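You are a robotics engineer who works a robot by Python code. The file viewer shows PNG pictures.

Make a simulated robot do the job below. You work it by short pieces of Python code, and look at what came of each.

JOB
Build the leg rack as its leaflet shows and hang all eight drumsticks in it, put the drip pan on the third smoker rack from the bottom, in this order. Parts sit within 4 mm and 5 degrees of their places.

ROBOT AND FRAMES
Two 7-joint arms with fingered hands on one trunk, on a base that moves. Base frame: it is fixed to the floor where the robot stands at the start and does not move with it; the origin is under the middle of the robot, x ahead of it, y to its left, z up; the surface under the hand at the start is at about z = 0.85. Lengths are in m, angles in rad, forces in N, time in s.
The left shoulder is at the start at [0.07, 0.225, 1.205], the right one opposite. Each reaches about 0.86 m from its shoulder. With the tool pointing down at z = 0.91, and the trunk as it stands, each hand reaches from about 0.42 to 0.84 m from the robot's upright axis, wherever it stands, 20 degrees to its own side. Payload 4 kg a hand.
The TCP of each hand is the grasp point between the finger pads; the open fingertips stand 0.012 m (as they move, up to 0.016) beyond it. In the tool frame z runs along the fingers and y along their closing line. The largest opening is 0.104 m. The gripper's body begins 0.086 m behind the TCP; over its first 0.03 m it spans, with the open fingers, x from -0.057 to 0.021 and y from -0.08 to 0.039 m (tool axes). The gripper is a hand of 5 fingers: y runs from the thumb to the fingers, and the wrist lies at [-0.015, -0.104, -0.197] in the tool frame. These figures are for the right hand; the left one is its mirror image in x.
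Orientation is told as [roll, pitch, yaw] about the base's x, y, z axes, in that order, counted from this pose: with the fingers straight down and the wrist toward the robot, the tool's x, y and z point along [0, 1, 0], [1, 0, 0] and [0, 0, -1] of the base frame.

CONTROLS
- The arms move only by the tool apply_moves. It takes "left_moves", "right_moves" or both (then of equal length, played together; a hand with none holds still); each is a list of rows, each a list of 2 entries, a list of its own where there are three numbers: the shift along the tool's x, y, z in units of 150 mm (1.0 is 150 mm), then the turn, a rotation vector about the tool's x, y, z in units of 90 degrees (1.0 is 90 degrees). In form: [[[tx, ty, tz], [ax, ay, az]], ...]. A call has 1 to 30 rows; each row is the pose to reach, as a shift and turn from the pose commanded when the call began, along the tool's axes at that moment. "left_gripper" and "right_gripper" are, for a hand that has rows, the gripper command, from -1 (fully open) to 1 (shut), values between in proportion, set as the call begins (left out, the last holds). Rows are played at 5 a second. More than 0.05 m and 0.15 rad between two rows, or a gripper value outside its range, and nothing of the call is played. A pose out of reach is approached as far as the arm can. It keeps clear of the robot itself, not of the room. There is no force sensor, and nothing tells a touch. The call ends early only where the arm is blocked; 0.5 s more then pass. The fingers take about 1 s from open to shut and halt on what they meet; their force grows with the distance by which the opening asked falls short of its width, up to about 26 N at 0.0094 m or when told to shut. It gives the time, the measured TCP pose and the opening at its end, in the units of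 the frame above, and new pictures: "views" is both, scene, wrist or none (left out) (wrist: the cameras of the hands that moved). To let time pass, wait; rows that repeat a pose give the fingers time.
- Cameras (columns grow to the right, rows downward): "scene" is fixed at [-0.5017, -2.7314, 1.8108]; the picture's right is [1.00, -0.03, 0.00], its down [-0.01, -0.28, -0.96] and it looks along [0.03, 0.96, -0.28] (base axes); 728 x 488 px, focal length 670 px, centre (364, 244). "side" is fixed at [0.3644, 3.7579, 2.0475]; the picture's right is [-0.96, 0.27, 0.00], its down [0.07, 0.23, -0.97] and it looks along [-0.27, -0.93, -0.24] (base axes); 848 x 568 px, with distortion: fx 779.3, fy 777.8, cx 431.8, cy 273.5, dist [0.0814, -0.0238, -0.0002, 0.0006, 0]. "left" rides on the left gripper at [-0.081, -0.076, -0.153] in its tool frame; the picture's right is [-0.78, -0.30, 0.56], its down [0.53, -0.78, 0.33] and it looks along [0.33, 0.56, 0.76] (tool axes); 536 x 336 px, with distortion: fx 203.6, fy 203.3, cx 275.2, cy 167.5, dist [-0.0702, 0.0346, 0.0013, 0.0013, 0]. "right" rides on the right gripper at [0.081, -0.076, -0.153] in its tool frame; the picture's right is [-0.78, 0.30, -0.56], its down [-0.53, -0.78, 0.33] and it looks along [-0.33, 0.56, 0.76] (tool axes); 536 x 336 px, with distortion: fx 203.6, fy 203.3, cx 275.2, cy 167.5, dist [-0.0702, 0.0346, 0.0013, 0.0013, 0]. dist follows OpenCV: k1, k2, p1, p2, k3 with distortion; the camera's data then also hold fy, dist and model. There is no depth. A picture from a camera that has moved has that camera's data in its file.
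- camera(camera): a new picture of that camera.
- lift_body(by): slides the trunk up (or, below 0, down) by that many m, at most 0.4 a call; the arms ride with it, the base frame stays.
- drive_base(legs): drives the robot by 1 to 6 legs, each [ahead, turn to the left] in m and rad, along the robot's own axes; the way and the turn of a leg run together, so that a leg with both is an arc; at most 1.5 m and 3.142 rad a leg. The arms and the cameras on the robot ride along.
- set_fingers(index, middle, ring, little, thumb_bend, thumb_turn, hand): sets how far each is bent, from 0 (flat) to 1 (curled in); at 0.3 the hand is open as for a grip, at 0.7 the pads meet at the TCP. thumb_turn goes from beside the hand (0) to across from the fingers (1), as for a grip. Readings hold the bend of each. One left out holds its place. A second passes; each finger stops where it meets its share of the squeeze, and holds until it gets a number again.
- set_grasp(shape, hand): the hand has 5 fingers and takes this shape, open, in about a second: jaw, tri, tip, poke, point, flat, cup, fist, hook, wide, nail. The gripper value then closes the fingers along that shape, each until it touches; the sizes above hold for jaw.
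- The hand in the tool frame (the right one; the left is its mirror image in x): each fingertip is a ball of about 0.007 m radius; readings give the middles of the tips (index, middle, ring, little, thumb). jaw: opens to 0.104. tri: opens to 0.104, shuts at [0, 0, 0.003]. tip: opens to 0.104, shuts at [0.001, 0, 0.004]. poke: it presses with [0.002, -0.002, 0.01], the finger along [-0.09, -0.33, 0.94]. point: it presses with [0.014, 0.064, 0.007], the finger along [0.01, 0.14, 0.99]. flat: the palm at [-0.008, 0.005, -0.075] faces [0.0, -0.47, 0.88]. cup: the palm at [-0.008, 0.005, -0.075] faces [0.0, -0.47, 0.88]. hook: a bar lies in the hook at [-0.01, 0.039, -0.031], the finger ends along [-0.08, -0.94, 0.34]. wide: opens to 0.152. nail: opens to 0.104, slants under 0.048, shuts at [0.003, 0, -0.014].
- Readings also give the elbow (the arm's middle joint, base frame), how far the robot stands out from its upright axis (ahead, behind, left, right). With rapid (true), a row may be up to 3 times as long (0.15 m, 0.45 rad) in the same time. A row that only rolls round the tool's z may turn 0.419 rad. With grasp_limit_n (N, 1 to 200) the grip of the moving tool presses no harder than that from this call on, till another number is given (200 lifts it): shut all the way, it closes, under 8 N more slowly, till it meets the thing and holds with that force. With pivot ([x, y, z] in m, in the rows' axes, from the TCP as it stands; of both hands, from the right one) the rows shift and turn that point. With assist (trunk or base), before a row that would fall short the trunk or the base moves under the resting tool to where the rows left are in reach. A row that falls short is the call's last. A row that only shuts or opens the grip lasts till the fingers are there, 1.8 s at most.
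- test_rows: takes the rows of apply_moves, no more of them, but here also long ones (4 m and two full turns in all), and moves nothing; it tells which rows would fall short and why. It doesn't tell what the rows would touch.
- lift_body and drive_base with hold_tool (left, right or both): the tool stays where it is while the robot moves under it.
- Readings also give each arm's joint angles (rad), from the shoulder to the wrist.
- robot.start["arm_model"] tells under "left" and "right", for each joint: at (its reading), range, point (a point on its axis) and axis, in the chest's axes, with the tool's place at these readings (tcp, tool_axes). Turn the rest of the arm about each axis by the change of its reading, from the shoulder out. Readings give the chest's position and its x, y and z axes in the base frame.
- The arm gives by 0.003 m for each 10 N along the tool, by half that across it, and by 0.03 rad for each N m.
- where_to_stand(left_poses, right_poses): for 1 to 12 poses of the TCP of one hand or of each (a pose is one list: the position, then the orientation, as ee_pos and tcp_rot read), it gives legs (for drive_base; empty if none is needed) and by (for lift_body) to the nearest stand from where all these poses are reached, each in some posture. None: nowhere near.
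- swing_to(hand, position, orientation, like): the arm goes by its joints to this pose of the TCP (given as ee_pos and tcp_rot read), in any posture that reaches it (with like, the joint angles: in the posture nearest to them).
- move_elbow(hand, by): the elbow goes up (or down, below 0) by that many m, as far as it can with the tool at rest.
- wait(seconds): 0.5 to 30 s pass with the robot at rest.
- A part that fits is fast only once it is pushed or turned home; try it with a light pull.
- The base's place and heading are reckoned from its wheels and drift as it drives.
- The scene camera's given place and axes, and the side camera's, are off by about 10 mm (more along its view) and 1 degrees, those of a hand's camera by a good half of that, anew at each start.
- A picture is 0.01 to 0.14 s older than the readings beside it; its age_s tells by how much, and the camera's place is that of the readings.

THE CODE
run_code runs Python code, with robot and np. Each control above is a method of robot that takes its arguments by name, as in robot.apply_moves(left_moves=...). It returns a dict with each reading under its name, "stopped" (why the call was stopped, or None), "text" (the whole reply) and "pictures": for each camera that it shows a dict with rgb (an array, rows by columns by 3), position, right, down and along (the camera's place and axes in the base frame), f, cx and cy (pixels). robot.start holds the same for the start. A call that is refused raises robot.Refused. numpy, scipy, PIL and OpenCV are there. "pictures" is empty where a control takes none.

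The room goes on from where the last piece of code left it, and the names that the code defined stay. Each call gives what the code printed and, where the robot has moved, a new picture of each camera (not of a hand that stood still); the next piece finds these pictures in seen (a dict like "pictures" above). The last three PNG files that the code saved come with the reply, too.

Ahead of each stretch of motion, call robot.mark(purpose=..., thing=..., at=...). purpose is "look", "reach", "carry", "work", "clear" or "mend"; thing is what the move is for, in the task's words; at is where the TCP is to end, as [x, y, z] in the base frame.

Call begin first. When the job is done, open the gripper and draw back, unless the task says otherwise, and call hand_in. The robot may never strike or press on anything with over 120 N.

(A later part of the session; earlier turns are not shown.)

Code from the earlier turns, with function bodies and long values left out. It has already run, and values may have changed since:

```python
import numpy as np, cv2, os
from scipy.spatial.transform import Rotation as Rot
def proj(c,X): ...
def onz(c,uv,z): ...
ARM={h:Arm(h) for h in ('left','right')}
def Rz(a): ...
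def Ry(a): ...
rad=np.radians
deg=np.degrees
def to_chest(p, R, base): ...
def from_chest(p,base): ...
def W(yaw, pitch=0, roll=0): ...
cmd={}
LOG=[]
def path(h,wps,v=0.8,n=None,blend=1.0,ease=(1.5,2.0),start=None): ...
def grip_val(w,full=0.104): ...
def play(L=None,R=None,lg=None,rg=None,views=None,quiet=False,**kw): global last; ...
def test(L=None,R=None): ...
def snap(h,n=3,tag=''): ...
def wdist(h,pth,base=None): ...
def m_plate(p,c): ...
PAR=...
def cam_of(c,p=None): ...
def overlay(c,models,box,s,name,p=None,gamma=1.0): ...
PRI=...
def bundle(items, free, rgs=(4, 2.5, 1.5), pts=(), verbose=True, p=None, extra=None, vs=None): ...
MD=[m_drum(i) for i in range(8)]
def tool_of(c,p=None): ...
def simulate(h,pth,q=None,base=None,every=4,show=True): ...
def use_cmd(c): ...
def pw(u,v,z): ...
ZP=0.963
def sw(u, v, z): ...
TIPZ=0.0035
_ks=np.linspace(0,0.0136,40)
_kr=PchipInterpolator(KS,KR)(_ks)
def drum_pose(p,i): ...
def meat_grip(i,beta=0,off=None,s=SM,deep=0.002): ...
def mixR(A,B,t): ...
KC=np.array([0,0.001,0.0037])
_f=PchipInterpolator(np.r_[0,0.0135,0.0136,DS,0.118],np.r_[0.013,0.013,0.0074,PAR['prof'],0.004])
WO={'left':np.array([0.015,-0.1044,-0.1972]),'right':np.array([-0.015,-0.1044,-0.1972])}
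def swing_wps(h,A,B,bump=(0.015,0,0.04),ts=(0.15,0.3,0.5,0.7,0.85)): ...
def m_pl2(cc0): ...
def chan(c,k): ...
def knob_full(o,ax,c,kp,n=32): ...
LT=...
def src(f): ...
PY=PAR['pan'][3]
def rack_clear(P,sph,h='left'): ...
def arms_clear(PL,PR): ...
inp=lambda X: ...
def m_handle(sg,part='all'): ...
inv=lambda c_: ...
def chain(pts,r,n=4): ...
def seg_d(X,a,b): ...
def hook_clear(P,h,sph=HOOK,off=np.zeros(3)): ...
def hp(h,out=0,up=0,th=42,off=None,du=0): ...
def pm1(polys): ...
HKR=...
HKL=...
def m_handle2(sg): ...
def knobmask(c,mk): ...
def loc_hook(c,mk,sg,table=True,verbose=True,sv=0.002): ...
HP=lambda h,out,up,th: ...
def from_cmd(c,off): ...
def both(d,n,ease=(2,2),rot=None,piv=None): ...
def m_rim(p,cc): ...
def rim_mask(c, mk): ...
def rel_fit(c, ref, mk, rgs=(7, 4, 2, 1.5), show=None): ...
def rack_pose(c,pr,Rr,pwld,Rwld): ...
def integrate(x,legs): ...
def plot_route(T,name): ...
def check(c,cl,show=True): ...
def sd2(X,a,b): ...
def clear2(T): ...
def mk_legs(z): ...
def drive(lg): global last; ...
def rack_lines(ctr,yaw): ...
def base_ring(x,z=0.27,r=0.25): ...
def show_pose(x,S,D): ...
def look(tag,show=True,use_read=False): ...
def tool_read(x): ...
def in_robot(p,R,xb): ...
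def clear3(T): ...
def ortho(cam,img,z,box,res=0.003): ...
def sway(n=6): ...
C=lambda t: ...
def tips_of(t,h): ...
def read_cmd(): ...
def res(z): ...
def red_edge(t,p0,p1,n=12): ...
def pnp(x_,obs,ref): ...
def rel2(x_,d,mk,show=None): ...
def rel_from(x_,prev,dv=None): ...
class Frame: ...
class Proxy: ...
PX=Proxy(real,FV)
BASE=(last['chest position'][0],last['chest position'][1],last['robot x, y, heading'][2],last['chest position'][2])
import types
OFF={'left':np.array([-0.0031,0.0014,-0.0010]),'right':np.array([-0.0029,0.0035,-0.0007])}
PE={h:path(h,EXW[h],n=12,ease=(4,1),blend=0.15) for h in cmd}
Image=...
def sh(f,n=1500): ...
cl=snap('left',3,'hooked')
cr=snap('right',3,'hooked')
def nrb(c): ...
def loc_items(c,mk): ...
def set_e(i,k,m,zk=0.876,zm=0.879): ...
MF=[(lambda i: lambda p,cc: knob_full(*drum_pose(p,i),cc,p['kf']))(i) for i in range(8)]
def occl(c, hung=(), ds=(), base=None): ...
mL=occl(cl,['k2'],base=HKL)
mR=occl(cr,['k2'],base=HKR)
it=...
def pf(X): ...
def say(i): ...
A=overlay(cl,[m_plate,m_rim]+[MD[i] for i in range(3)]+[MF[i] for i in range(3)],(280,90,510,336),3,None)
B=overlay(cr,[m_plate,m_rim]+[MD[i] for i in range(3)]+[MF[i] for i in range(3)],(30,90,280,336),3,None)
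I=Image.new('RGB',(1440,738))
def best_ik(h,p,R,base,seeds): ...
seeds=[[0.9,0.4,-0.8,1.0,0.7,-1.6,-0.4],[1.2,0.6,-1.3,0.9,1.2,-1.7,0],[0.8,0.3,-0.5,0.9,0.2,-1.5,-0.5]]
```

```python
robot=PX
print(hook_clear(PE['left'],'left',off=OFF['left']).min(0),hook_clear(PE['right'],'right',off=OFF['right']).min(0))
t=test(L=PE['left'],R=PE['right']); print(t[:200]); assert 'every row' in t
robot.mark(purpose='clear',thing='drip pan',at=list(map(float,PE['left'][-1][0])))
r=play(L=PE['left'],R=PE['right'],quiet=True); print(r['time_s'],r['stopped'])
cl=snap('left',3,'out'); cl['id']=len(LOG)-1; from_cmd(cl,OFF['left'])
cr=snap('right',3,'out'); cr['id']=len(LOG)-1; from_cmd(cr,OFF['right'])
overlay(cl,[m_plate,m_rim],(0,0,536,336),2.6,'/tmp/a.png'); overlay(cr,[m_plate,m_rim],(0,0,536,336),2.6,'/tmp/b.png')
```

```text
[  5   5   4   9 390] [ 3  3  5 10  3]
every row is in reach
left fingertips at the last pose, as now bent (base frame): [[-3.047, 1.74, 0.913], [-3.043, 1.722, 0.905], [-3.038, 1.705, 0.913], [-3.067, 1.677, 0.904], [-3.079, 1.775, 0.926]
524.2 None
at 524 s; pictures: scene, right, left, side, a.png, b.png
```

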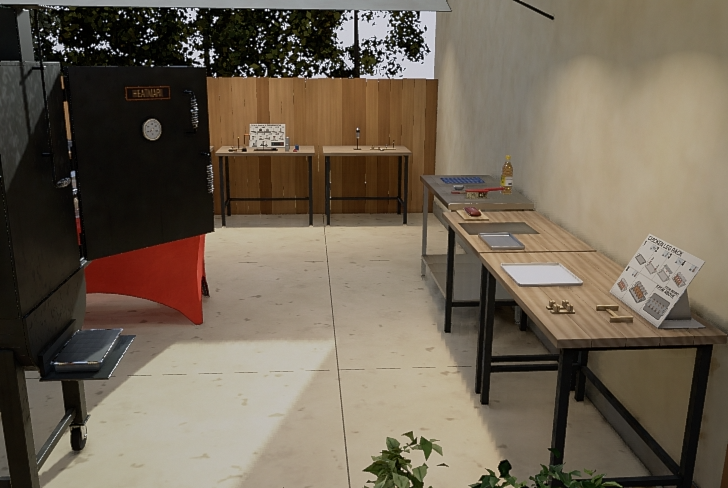

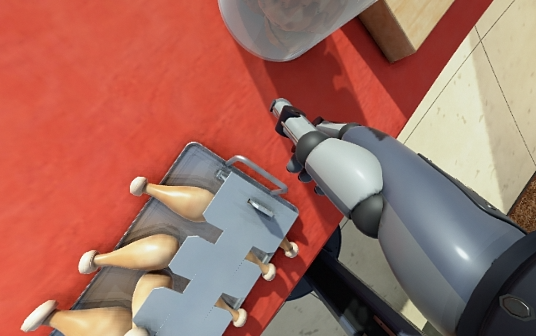

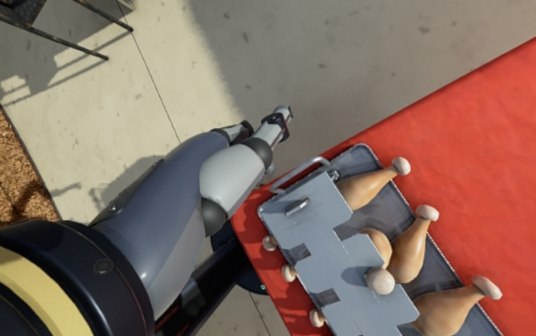

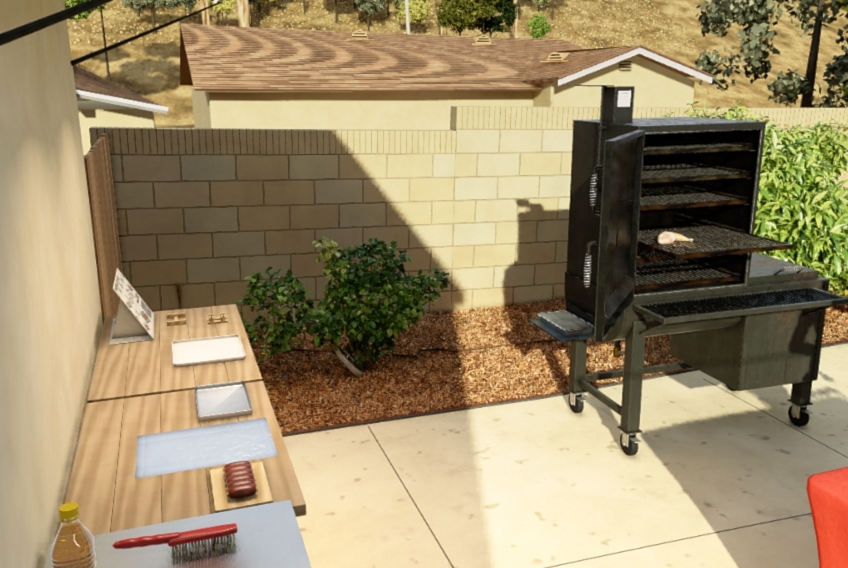

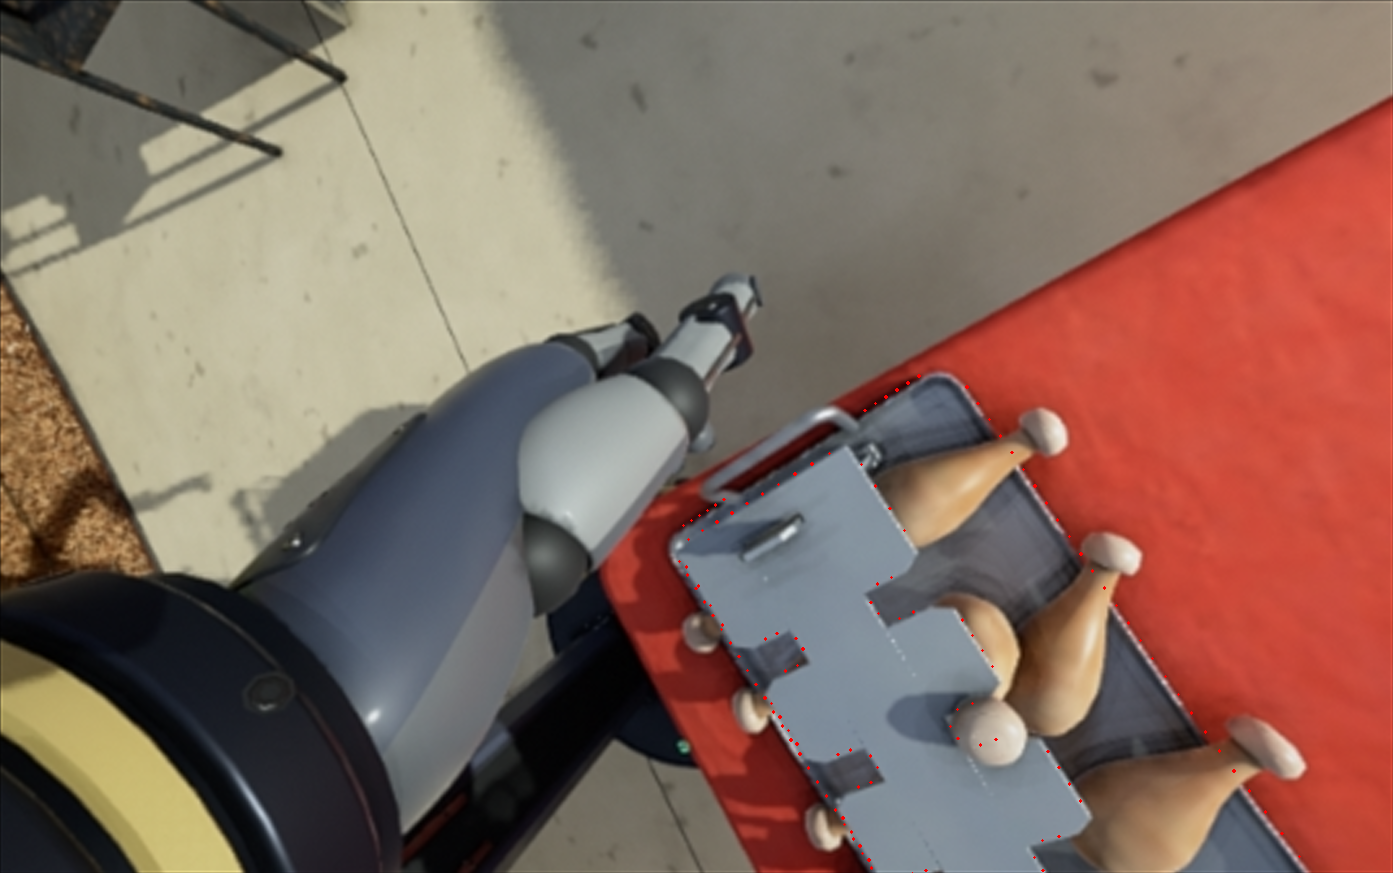

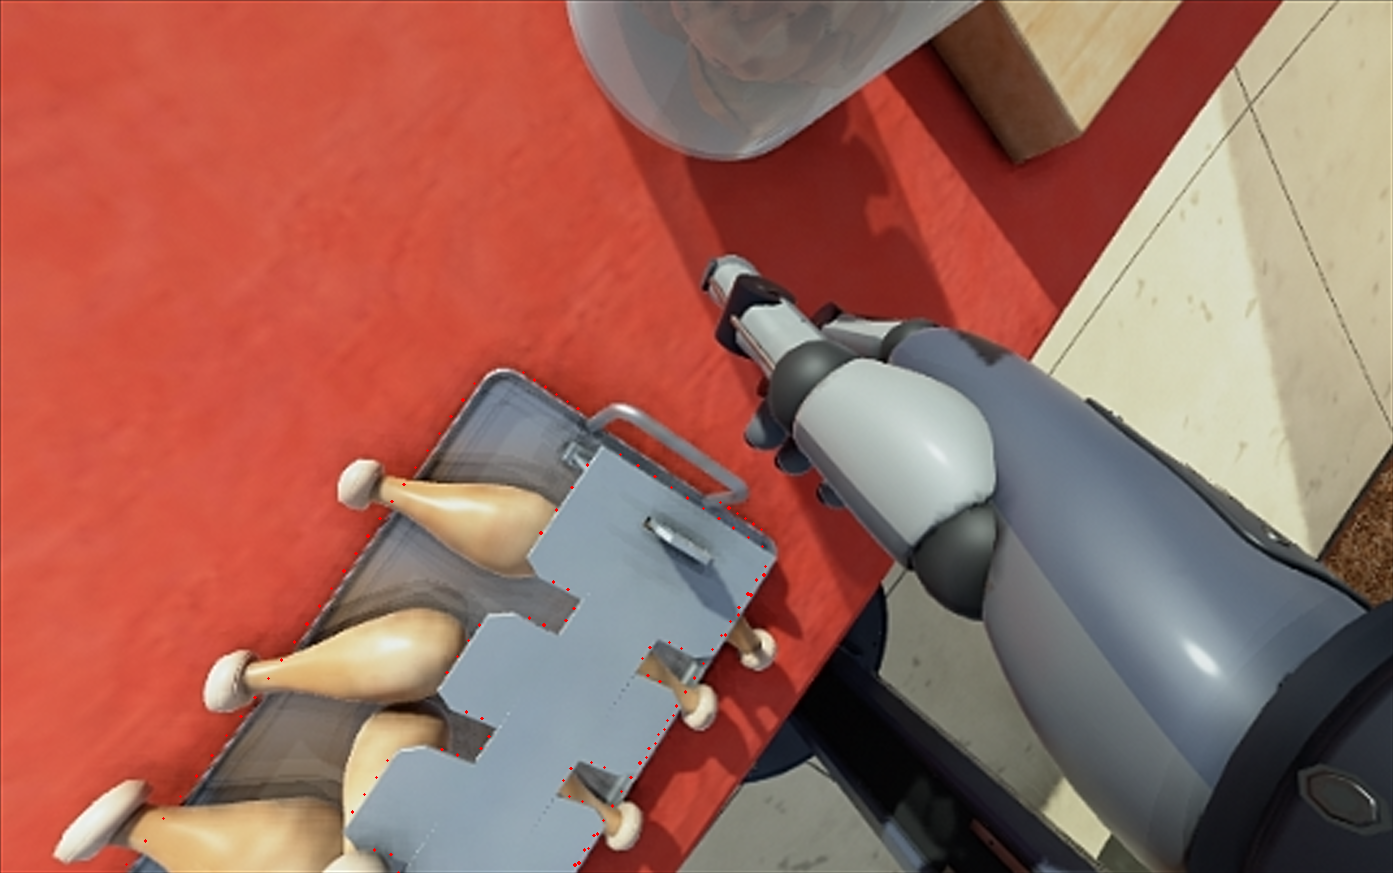

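```python
robot=PX
bundle(loc_items(cl,HKL)+loc_items(cr,HKR),['v%d'%cl['id'],'v%d'%cr['id']],rgs=(4,2.5,1.5),vs=np.array([.003]*3+[.01]*3))
for c in (cl,cr):
    pt,Rt=tool_of(c); print(c['h'],((pt-c['cmd'][0])*1000).round(1),deg(Rot.from_matrix(Rt@c['cmd'][1].T).as_rotvec()).round(2))
for c,uvs in ((cl,[(700,633),(750,710),(824,827)]),(cr,[(757,649),(699,706),(624,826)])):
    for uv in uvs: print(c['h'],pf(onz(cam_of(c),(np.array(uv)+0.5)/2.6-0.5,0.876)).round(4))
```

```text
{189: (76, 0.22), 190: (118, 0.18)} []
v189 [ 0.0002  0.0064  0.0044 -0.0217 -0.0056  0.0084] sd [0.6 1.1 0.5 3.5 2.4 1.7]
v190 [ 0.0031 -0.001   0.0017 -0.003   0.0127 -0.0012] sd [0.5 0.7 0.4 2.5 2.1 1.3]
left [-4.6 -1.  -6.1] [ 1.04 -0.89  0.06]
right [-3.1  1.6 -2.3] [ 0.3  -0.68 -0.08]
left [-0.1114  0.1033  0.876 ]
left [-0.1094  0.0433  0.876 ]
left [-0.1079 -0.0446  0.876 ]
right [-0.1266 -0.1039  0.876 ]
right [-0.1121 -0.0531  0.876 ]
right [-0.1131  0.0378  0.876 ]
at 524 s; pictures: none, as the robot has not moved
```

```python
robot=PX
print(np.c_[_ks,_kr][::max(1,len(_ks)//14)].round(4).tolist(), KC)
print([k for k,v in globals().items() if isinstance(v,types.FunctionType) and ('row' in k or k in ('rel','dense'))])
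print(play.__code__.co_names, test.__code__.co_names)
for nm in ('rows','to_rows'):
    if nm in globals() and callable(globals()[nm]): sh(globals()[nm])
print([ (c['tag'],c['q'].round(2).tolist(),c['chest'].round(2).tolist()) for c in LOG if 'q' in c and c['h']=='right' and (c['tag'].startswith('in d'))])
seedsR=[[0.1,0.4,-0.5,2.0,1.3,-0.5,0.2],[0.3,0.6,-1.0,2.2,1.0,-0.5,0.0],[0.0,0.5,-1.0,2.2,1.5,0,0]]
for v in (-0.104,-0.05,0.04,0.103):
    for pit in (70,45,0):
        p=pw(-0.112 if pit>0 else -0.07,v,0.878 if pit==70 else 0.93 if pit==45 else 0.98); R=Rz(PY)@W(90,pit)
        q,e=best_ik('right',p,R,BASE,seedsR); _,_,Ps,_=ARM['right'].fk(q,True)
        print(v,pit,q.round(2),round(e,4),'w',wdist('right',[(p,R)]).round(3),'elb',from_chest(Ps[3],BASE).round(2))
```

```text
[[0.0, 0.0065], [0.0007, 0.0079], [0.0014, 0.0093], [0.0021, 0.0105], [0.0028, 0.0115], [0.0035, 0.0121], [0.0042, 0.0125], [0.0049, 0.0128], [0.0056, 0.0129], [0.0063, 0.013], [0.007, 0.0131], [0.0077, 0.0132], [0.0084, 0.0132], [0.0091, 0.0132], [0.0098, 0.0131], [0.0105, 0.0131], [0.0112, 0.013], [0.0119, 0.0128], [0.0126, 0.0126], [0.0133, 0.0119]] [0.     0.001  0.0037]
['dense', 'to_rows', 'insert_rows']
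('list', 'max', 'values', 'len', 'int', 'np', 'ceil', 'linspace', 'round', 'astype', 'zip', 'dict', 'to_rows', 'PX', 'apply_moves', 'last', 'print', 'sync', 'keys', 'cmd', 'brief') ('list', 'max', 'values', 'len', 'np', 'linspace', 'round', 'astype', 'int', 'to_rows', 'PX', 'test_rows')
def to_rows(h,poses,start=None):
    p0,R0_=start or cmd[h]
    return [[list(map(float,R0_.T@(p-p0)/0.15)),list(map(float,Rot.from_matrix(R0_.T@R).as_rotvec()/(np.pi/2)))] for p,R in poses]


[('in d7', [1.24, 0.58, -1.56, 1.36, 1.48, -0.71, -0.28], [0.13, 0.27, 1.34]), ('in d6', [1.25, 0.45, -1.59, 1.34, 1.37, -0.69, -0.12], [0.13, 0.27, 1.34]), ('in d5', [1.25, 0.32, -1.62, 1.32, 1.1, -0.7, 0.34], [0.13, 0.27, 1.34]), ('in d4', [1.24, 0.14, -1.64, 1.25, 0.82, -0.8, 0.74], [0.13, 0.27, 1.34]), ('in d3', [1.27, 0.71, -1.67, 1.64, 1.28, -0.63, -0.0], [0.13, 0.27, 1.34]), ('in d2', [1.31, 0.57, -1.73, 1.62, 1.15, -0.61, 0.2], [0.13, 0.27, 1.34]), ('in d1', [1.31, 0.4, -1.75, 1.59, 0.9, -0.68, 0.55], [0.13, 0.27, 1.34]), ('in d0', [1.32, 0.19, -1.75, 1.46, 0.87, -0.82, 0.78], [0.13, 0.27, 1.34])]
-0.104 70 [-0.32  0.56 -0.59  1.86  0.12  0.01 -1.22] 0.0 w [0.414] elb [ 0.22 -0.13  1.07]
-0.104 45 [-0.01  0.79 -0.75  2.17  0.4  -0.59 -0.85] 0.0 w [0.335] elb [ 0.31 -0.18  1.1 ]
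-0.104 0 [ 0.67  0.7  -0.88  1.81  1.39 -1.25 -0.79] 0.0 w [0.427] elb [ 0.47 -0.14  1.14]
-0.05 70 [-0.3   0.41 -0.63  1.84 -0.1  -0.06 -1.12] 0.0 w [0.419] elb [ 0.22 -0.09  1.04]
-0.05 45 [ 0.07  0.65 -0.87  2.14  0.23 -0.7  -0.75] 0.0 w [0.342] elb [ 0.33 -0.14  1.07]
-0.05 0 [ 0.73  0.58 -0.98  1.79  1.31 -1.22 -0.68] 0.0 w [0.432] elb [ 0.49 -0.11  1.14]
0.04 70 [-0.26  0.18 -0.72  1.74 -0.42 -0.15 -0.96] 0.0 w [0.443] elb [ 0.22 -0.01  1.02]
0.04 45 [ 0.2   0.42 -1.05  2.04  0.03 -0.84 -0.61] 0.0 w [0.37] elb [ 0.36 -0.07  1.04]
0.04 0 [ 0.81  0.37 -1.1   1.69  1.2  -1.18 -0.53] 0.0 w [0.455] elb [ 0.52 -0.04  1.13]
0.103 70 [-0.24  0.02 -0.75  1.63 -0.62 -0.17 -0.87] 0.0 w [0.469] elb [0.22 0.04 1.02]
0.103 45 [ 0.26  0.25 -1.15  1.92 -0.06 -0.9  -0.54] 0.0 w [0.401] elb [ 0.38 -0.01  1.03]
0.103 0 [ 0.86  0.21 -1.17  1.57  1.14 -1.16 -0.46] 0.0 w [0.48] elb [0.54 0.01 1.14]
at 524 s; pictures: none, as the robot has not moved
```

```python
robot=PX
def to_rows(h,poses,start=None):
    p0,R0_=start or cmd[h]; out=[]; prev=np.zeros(3)
    for p,R in poses:
        rv=Rot.from_matrix(R0_.T@R).as_rotvec(); n=np.linalg.norm(rv)
        if n>1e-6:
            alt=rv*(1-2*np.pi/n)
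            if np.linalg.norm(alt-prev)<np.linalg.norm(rv-prev): rv=alt
        prev=rv; out.append([list(map(float,R0_.T@(p-p0)/0.15)),list(map(float,rv/(np.pi/2)))])
    return out
AR=(pw(-0.165,-0.104,0.925),Rz(PY)@W(90,45)); BL=(pw(-0.05,0.245,1.02),Rz(PY)@W(-90,10))
def swing2(h,A,M,B,b1=(0,0,0),b2=(0,0,0)):
    return swing_wps(h,A,M,bump=b1,ts=(0.25,0.5,0.75))+swing_wps(h,M,B,bump=b2,ts=(0.25,0.5,0.75))
for h in ('left','right'): print(h,'wrist',pf(cmd[h][0]+cmd[h][1]@WO[h]).round(3),'tcp',pf(cmd[h][0]).round(3))
MR=(pw(-0.03,-0.17,1.03),Rz(PY)@W(0,18)); ML=(pw(0.0,0.2,1.04),Rz(PY)@W(0,15))
PR=path('right',swing2('right',cmd['right'],MR,AR),v=0.95,ease=(2,2.5)); PL=path('left',swing2('left',cmd['left'],ML,BL),n=len(PR),ease=(2,2.5))
print(len(PR),rack_clear(PR,LT,'right'),rack_clear(PL,LT,'left'),arms_clear(PL,PR))
print(wdist('right',PR).round(2),wdist('left',PL).round(2))
tw=np.array([0.742,-0.078]); print('towel',min(np.linalg.norm((p+R@(np.array(x)*[-1,1,1]))[:2]-tw)-r for p,R in PR for x,r in LT).round(3))
print(test(L=PL,R=PR)[:600])
q=simulate('right',PR,base=BASE); q=simulate('left',PL,base=BASE)
```

```text
left wrist [-0.003  0.168  1.247] tcp [0.012 0.159 1.024]
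right wrist [-0.003 -0.176  1.247] tcp [ 0.012 -0.167  1.024]
26 [30. 35. 39. 34. 30. 28. 27. 26. 26. 26. 25. 25. 25. 24. 23. 24. 22. 13.  6.  9. 23. 41. 60. 65. 59. 56.] [25. 31. 40. 38. 36. 35. 36. 38. 40. 43. 45. 46. 47. 48. 50. 51. 49. 47. 44. 41. 37. 35. 36. 40. 44. 46.] [244. 245. 250. 247. 231. 216. 203. 190. 178. 170. 162. 156. 156. 164. 180. 200. 224. 248. 237. 231. 228. 231. 239. 251. 259. 262.]
[0.45 0.44 0.43 0.42 0.4  0.39 0.38 0.36 0.35 0.34 0.33 0.32 0.31 0.3  0.3  0.3  0.3  0.3  0.3  0.3  0.3  0.3  0.3  0.31 0.31 0.31] [0.45 0.45 0.43 0.42 0.41 0.4  0.39 0.38 0.37 0.36 0.35 0.34 0.33 0.33 0.33 0.34 0.35 0.35 0.36 0.37 0.38 0.39 0.4  0.41 0.41 0.41]
towel 0.104
every row is in reach
left fingertips at the last pose, as now bent (base frame): [[-3.046, 1.657, 0.926], [-3.046, 1.676, 0.922], [-3.055, 1.692, 0.931], [-3.026, 1.718, 0.944], [-3.023, 1.616, 0.942]]
right fingertips at the last pose, as now bent (base frame): [[-2.746, 1.594, 0.821], [-2.753, 1.61, 0.83], [-2.749, 1.62, 0.847], [-2.784, 1.622, 0.869], [-2.752, 1.544, 0.81]]
0 [ 1.29  0.7  -1.48  1.69  1.26 -1.61  2.52] dq 0.02 e 0.0 elb [ 0.55 -0.14  1.27]
4 [ 1.32  0.79 -1.62  1.9   0.93 -1.53  2.27] dq 0.09 e 0.0 elb [ 0.54 -0.16  1.28]
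8 [ 1.35  0.86 -1.78  2.1   0.54 -1.42  2.03] dq 0.1 e 0.0 elb [ 0.52 -0.18  1.29]
12 [ 1.37  0.91 -1.95  2.27  0.13 -1.31  1.8 ] dq 0.1 e 0.0 elb [ 0.51 -0.19  1.29]
16 [ 1.37  0.9  -2.15  2.3  -0.22 -1.16  1.51] dq 0.08 e 0.0 elb [ 0.51 -0.19  1.29]
20 [ 1.36  0.84 -2.36  2.3  -0.51 -1.02  1.22] dq 0.07 e 0.0 elb [ 0.52 -0.18  1.28]
24 [ 1.35  0.73 -2.55  2.26 -0.69 -0.94  0.94] dq 0.05 e 0.0 elb [ 0.54 -0.15  1.27]
25 [ 1.34  0.73 -2.55  2.26 -0.69 -0.93  0.92] dq 0.03 e 0.0 elb [ 0.54 -0.15  1.27]
0 [ 1.1   0.65 -1.22  1.69  1.12 -1.76  2.49] dq 0.03 e 0.0 elb [0.48 0.69 1.22]
4 [ 1.13  0.78 -1.35  1.87  0.87 -1.65  2.15] dq 0.09 e 0.0 elb [0.45 0.72 1.24]
8 [ 1.16  0.89 -1.49  2.04  0.58 -1.46  1.84] dq 0.08 e 0.0 elb [0.43 0.75 1.26]
12 [ 1.18  1.   -1.61  2.19  0.28 -1.22  1.54] dq 0.08 e 0.0 elb [0.4  0.77 1.27]
16 [ 1.31  1.1  -1.74  2.12  0.45 -0.73  1.01] dq 0.16 e 0.0 elb [0.38 0.79 1.3 ]
20 [ 1.71  1.1  -2.18  2.    1.29 -0.33 -0.08] dq 0.38 e 0.0 elb [0.38 0.79 1.35]
24 [ 1.68  1.15 -2.11  1.87  2.09 -0.64 -1.27] dq 0.11 e 0.0 elb [0.37 0.79 1.35]
25 [ 1.67  1.15 -2.11  1.86  2.1  -0.66 -1.3 ] dq 0.03 e 0.0 elb [0.37 0.79 1.35]
at 524 s; pictures: scene, side
```

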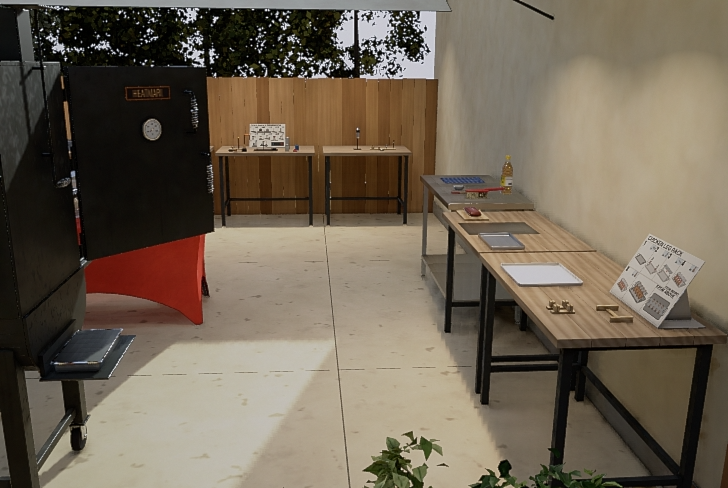

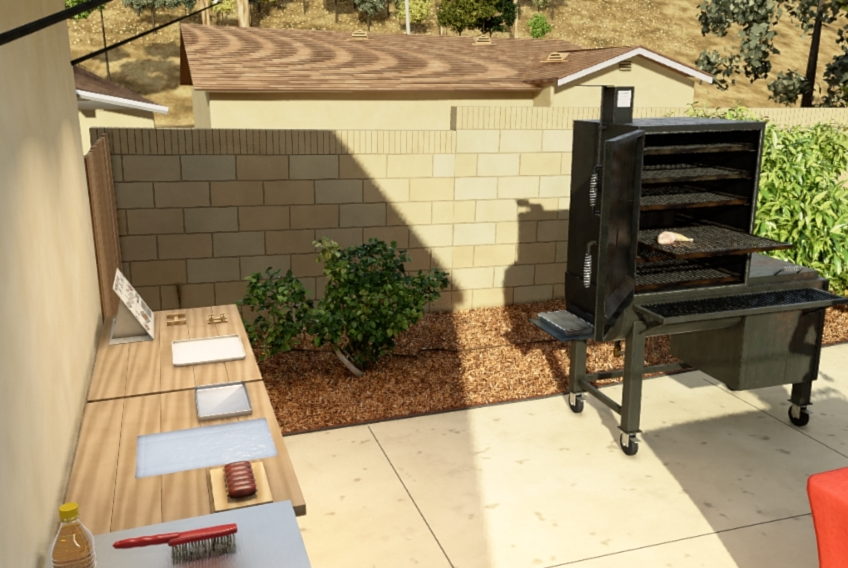

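```python
robot=PX
PR=path('right',swing2('right',cmd['right'],MR,AR,b2=(-0.015,0,0.02)),v=0.95,ease=(2,2.5)); PL=path('left',swing2('left',cmd['left'],ML,BL),n=len(PR),ease=(2,2.5))
print(len(PR),rack_clear(PR,LT,'right').min(),rack_clear(PL,LT,'left').min(),wdist('right',PR).min())
t=test(L=PL,R=PR); assert 'every row' in t,t
robot.mark(purpose='mend',thing='fallen drumsticks',at=list(map(float,AR[0])))
robot.set_grasp(shape='tri',hand='right'); robot.set_grasp(shape='tri',hand='left')
r=play(L=PL,R=PR,lg=grip_val(0.058),rg=grip_val(0.044),grasp_limit_n=9,quiet=True); print(r['time_s'],r['stopped'],r['right_joint angles'],r['right_elbow'],r['left_joint angles'],r['left_elbow'])
print(r['right_fingertips'],r['right_ee_pos'],AR[0])
cl=snap('left',3,'wait'); cl['id']=len(LOG)-1; use_cmd(cl)
cr=snap('right',3,'near 0'); cr['id']=len(LOG)-1; use_cmd(cr)
overlay(cl,[m_plate,m_rim],(130,20,460,260),4,'/tmp/a.png'); overlay(cr,[m_plate,m_rim],(100,20,430,260),4,'/tmp/b.png')
```

```text
26 25.0 25.0 0.2739436768583044
531.7 None [1.079, 0.916, -2.211, 2.271, -0.597, -0.775, 0.614] [0.4871, -0.1965, 1.2299] [1.595, 1.175, -1.997, 1.866, 2.049, -0.709, -1.272] [0.3645, 0.7976, 1.3352]
[[0.0092, 0.029, 0.0042], [-0.0094, 0.0284, 0.0042], [-0.0248, -0.0068, -0.0563], [-0.0367, -0.0091, -0.062], [0.0002, -0.0301, 0.0027]] [0.5524, 0.1832, 0.9266] [0.5535 0.1831 0.925 ]
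at 532 s; pictures: scene, right, left, side, a.png, b.png
```

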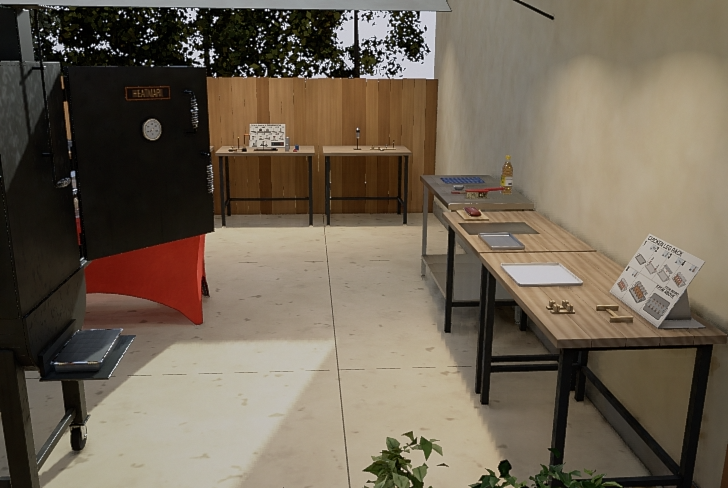

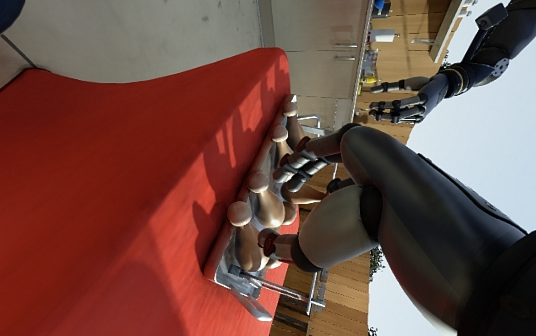

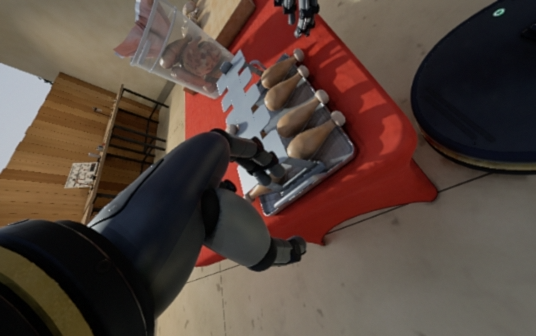

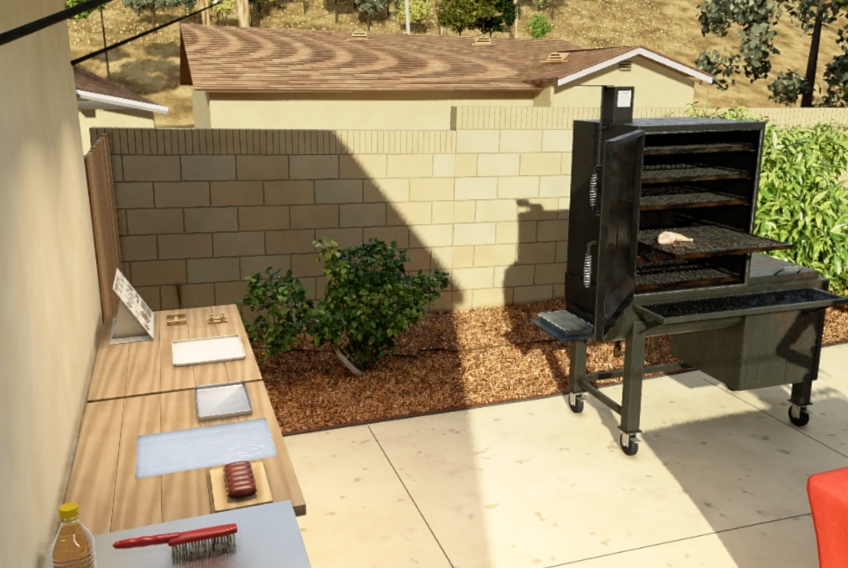

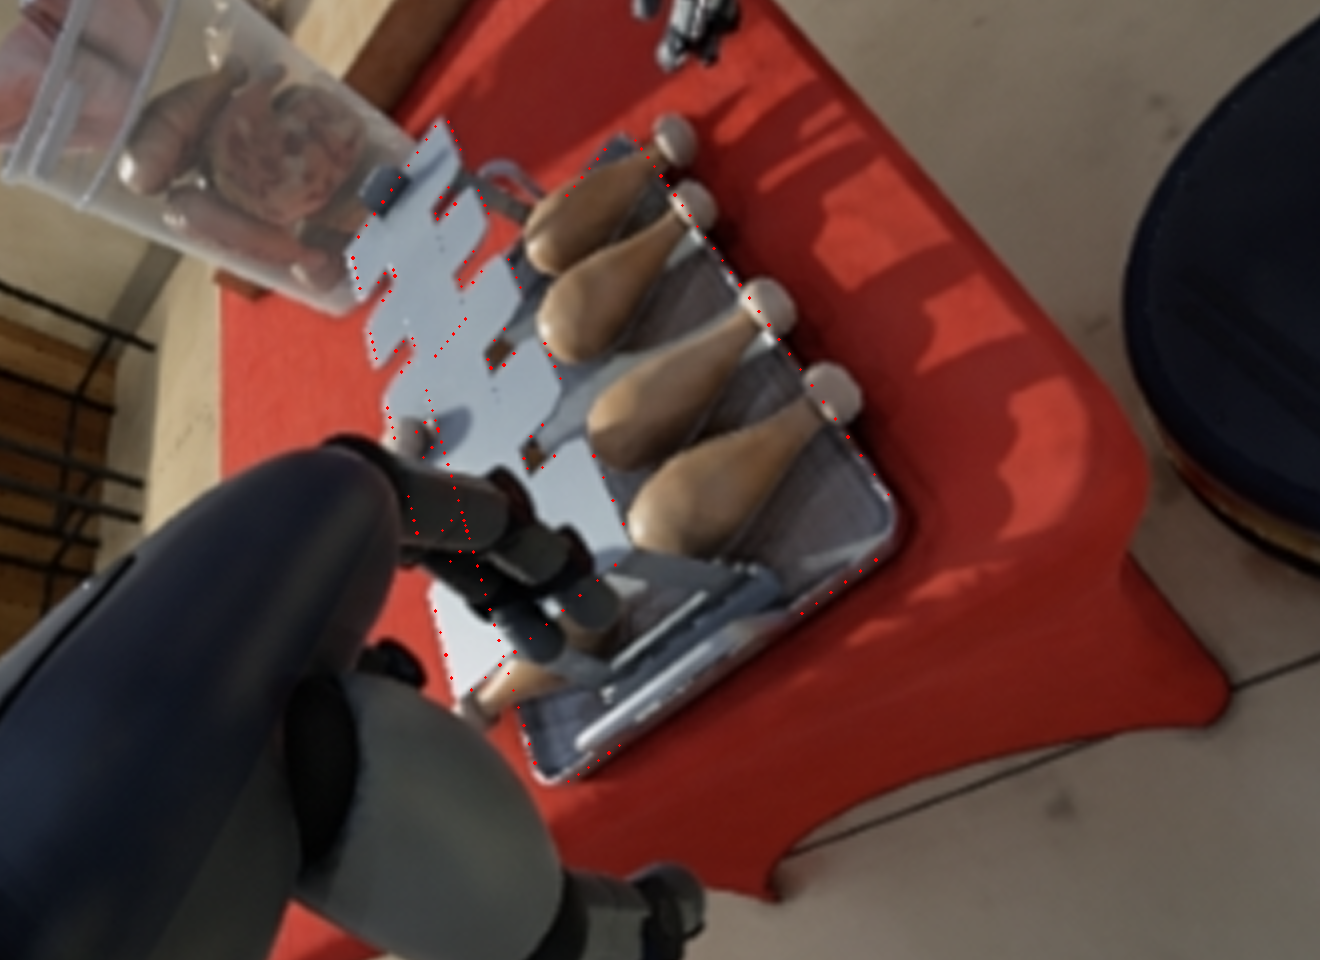

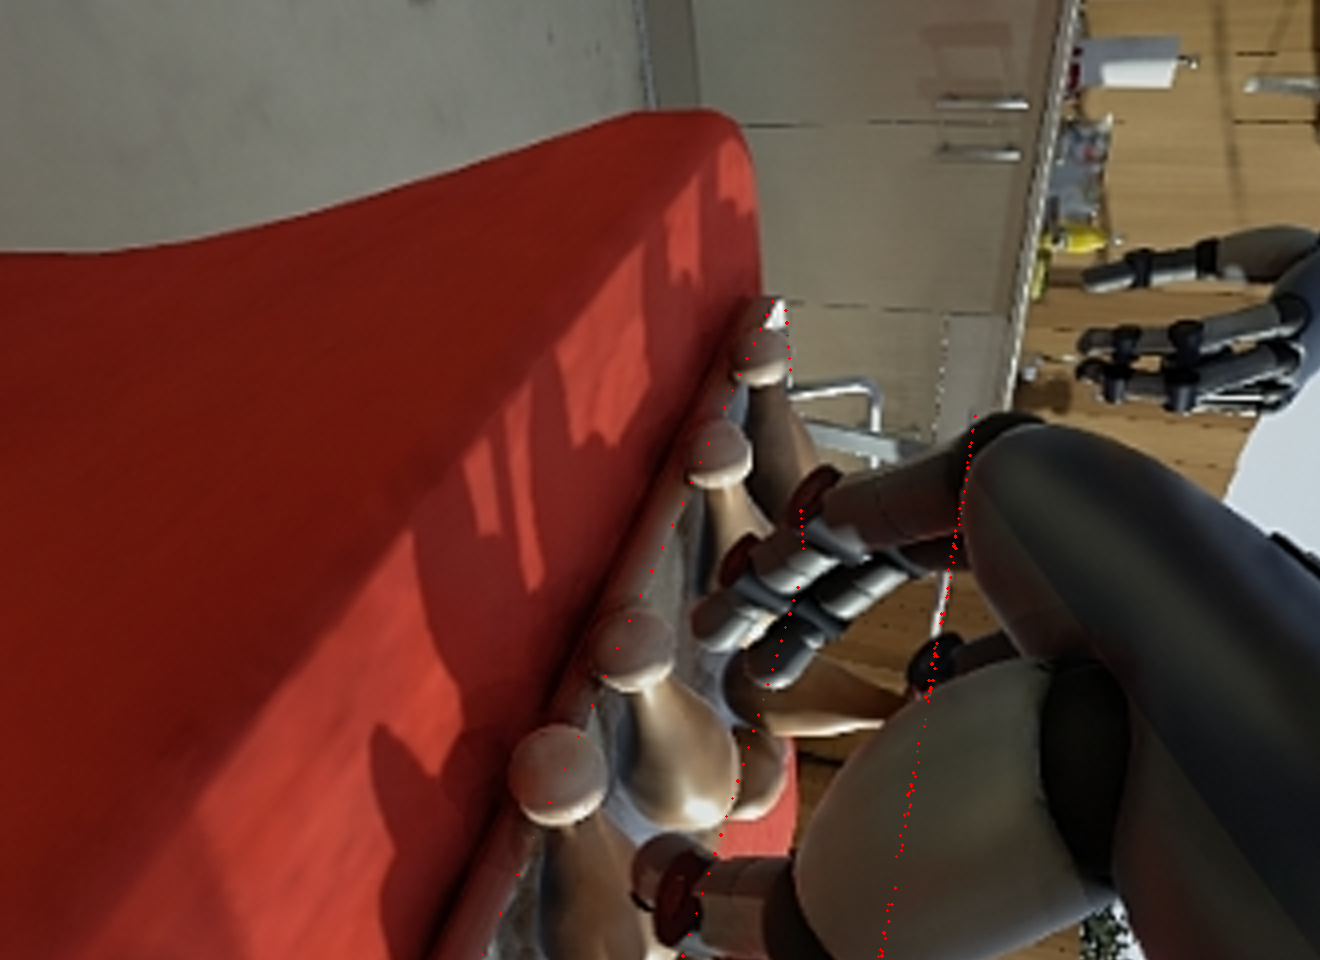

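```python
robot=PX
def polymask(polys,s=1,o=(0,0)):
    m=np.ones((336,536),np.uint8)
    for P in polys: cv2.fillPoly(m,[((np.array(P)+0.5)/s-0.5+o).round().astype(np.int32)],0)
    return m.astype(bool)
LM_W=polymask([[(-520,1264),(-520,800),(0,640),(150,515),(310,425),(400,440),(530,455),(590,520),(640,600),(560,680),(440,690),(530,790),(570,855),(715,855),(715,960),(500,1000),(200,1264)]],4,(130,20))
RM_N=polymask([[(680,640),(715,540),(790,480),(830,455),(990,400),(1100,420),(1744,800),(1744,1264),(900,1264),(620,960),(620,825),(790,835),(830,760),(910,690),(900,640),(930,620),(940,580),(850,660),(780,700),(735,690)]],4,(100,20))
nrb(cl); nrb(cr)
vl,vr='v%d'%cl['id'],'v%d'%cr['id']
bundle(loc_items(cl,LM_W),[vl],rgs=(4,2.5,1.5),vs=np.array([.003]*3+[.006]*3))
def offs(c):
    pt,Rt=tool_of(c); print(c['h'],'fit-cmd',((pt-c['cmd'][0])@Rz(PY)*1000).round(1),deg(Rot.from_matrix(Rt@c['cmd'][1].T).as_rotvec()).round(2)); return pt-c['cmd'][0]
offs(cl)
px=lambda uv,s,o: (np.array(uv)+0.5)/s-0.5+np.array(o)
for i,(k,m) in zip((3,4,5,6),[((675,140),(562,235)),((695,205),(580,315)),((768,306),(635,418)),((833,393),(682,505))]):
    K=pf(onz(cam_of(cl),px(k,4,(130,20)),0.877)); M=pf(onz(cam_of(cl),px(m,4,(130,20)),0.877)); set_e(i,K,M,0.877,0.877)
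mL=occl(cl,['k2'],base=LM_W)
def lying_items(c,ids,base,hung,chm='g',chk='b',meat=True,order=None):
    it=[]
    for i in ids:
        d=lambda j: np.linalg.norm(drum_pose(PAR,j)[0]+0.06*drum_pose(PAR,j)[1]-c['position'])
        m=occl(c,hung,[j for j in ids if d(j)<d(i)],base)
        if meat: it.append((c,MD[i],chm,'in' if chm!='rb' else 'in',2.5,0.8,m))
        it.append((c,MF[i],chk,'in',2,0.5,m))
    return it
it=lying_items(cl,(3,4,5,6),LM_W,['k2'],'rb','g')
bundle(it,['e3','e4','e5','e6'],rgs=(4,2))
for i in (3,4,5,6): say(i)
A=overlay(cl,[m_plate,m_rim]+[MD[i] for i in (3,4,5,6)]+[MF[i] for i in (3,4,5,6)],(220,40,370,200),6,'/tmp/a.png',gamma=0.75)
B=overlay(cr,[m_plate,m_rim]+[MD[i] for i in (3,4,5,6)]+[MF[i] for i in (3,4,5,6)],(190,80,350,336),4,'/tmp/b.png',gamma=0.7)
```

```text
{191: (157, 0.35)} []
v191 [-0.0025  0.0011  0.0078 -0.0068 -0.0082 -0.0009] sd [0.9 0.9 0.6 2.1 2.3 1.6]
left fit-cmd [ 4.3 -4.5 -6. ] [-0.    0.45 -0.41]
{191: (235, 0.24)} []
e3 [ 0.6728  0.1785  0.8807 -0.1472  0.026 ] sd [ 0.9  5.2  3.2 43.  27.5]
e4 [0.6833 0.2439 0.8777 0.0152 0.018 ] sd [ 0.7  3.2  2.6 38.1 28.9]
e5 [ 0.6737  0.3387  0.8804 -0.0195 -0.0499] sd [ 0.7  3.   2.8 31.2 29.3]
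e6 [0.6704 0.3964 0.8756 0.0989 0.061 ] sd [ 0.5  2.   2.5 24.8 30.4]
e3 knob [-0.1273 -0.0998  0.8785] s88 [-0.0486 -0.1188  0.8806] dir -13.6 inc 1.5
e4 knob [-0.113  -0.0489  0.8762] s88 [-0.0323 -0.055   0.8777] dir -4.3 inc 1.0
e5 knob [-0.1137  0.0493  0.8846] s88 [-0.0333  0.0404  0.8805] dir -6.3 inc -2.9
e6 knob [-0.1122  0.0972  0.8706] s88 [-0.0314  0.0979  0.8755] dir 0.5 inc 3.5
at 532 s; pictures: a.png, b.png
```

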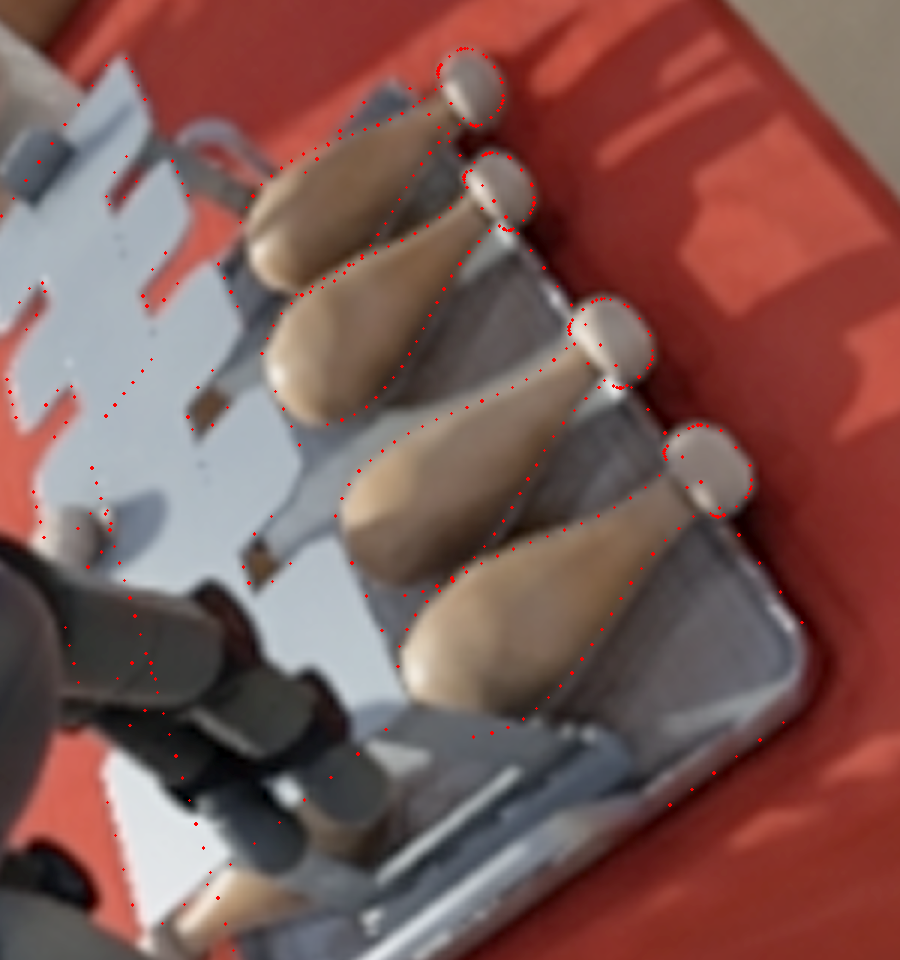

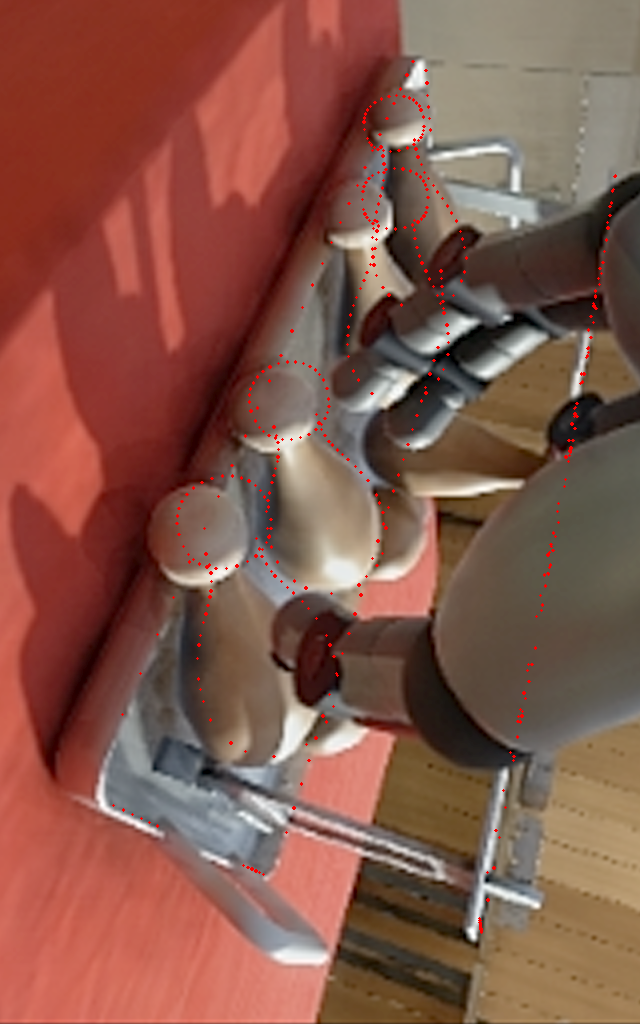

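```python
robot=PX
c9,c0=LOG[189],LOG[190]
for i in (3,4,5,6):
    o,a=drum_pose(PAR,i); cc=cam_of(cl); K=pf(onz(cc,proj(cc,o+0.007*a),0.875)); M=pf(onz(cc,proj(cc,o+0.088*a),0.8775)); set_e(i,K,M,0.875,0.8775); PRI['e%d'%i][1][2]=0.001
kc=lambda i: (lambda p: drum_pose(p,i)[0]+0.0075*drum_pose(p,i)[1])
pts=[(cr,kc(i),px(uv,4,(190,80)),0.7) for i,uv in zip((3,4,5,6),[(199,533),(275,407),(360,213),(396,120)])]
it=loc_items(cl,LM_W)+lying_items(cl,(3,4,5,6),LM_W,['k2'],'rb','g')
for c,mk,ids in ((c9,HKL,(6,5,4)),(c0,HKR,(3,4,5))):
    it+=loc_items(c,mk)+lying_items(c,ids,mk,['k2'],'g','b',meat=False)+lying_items(c,(0,1,2),mk,['k2'],'g','b',meat=False)
bundle(it,[vl,vr,'v189','v190','e3','e4','e5','e6'],rgs=(3,),pts=pts,vs=np.array([.003]*3+[.008]*3),verbose=False)
RIMM=RM_N.copy()
it2=it+lying_items(cr,(3,4,5,6),RM_N,['k2'],'g','b',meat=False)+[(cr,MD[3],'rb','in',3,1.0,RM_N),(cr,MD[4],'rb','in',3,1.0,occl(cr,[],[3],RM_N))]
bundle(it2,[vl,vr,'v189','v190','e3','e4','e5','e6'],rgs=(2.5,1.5),vs=np.array([.003]*3+[.008]*3),verbose=('e3',vr,vl))
oL=offs(cl); oR=offs(cr)
for i in (3,4,5,6): say(i)
A=overlay(cl,[m_plate,m_rim]+[MD[i] for i in (3,4,5,6)]+[MF[i] for i in (3,4,5,6)],(220,40,370,200),6,'/tmp/a.png',gamma=0.75)
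B=overlay(cr,[m_plate,m_rim]+[MD[i] for i in (3,4,5,6)]+[MF[i] for i in (3,4,5,6)],(190,80,350,336),4,'/tmp/b.png',gamma=0.7)
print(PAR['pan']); sh(m_rim,700)
```

```text
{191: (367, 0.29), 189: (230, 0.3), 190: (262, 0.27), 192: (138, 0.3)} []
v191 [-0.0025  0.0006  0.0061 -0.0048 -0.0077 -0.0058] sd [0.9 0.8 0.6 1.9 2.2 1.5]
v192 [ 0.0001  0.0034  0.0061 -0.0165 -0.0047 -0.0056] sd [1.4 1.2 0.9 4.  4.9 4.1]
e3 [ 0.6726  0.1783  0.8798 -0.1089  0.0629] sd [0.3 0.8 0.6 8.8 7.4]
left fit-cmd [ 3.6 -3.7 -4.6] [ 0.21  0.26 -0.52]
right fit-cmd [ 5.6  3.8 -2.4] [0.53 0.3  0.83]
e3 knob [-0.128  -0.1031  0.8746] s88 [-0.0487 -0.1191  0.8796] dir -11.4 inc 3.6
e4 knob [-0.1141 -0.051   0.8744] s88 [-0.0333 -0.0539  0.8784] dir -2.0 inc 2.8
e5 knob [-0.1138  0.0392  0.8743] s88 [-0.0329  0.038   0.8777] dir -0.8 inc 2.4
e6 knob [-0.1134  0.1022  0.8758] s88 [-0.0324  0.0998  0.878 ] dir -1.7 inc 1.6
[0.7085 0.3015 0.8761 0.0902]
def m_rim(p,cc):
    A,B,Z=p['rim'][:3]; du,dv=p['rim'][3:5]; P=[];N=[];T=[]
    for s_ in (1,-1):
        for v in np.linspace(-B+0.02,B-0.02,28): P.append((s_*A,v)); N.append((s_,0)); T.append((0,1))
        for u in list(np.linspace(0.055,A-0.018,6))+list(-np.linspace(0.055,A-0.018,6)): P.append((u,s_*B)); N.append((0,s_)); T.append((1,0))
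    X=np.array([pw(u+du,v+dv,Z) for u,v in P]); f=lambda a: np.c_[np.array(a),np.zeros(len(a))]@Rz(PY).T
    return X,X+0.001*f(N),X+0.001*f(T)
at 532 s; pictures: a.png, b.png
```

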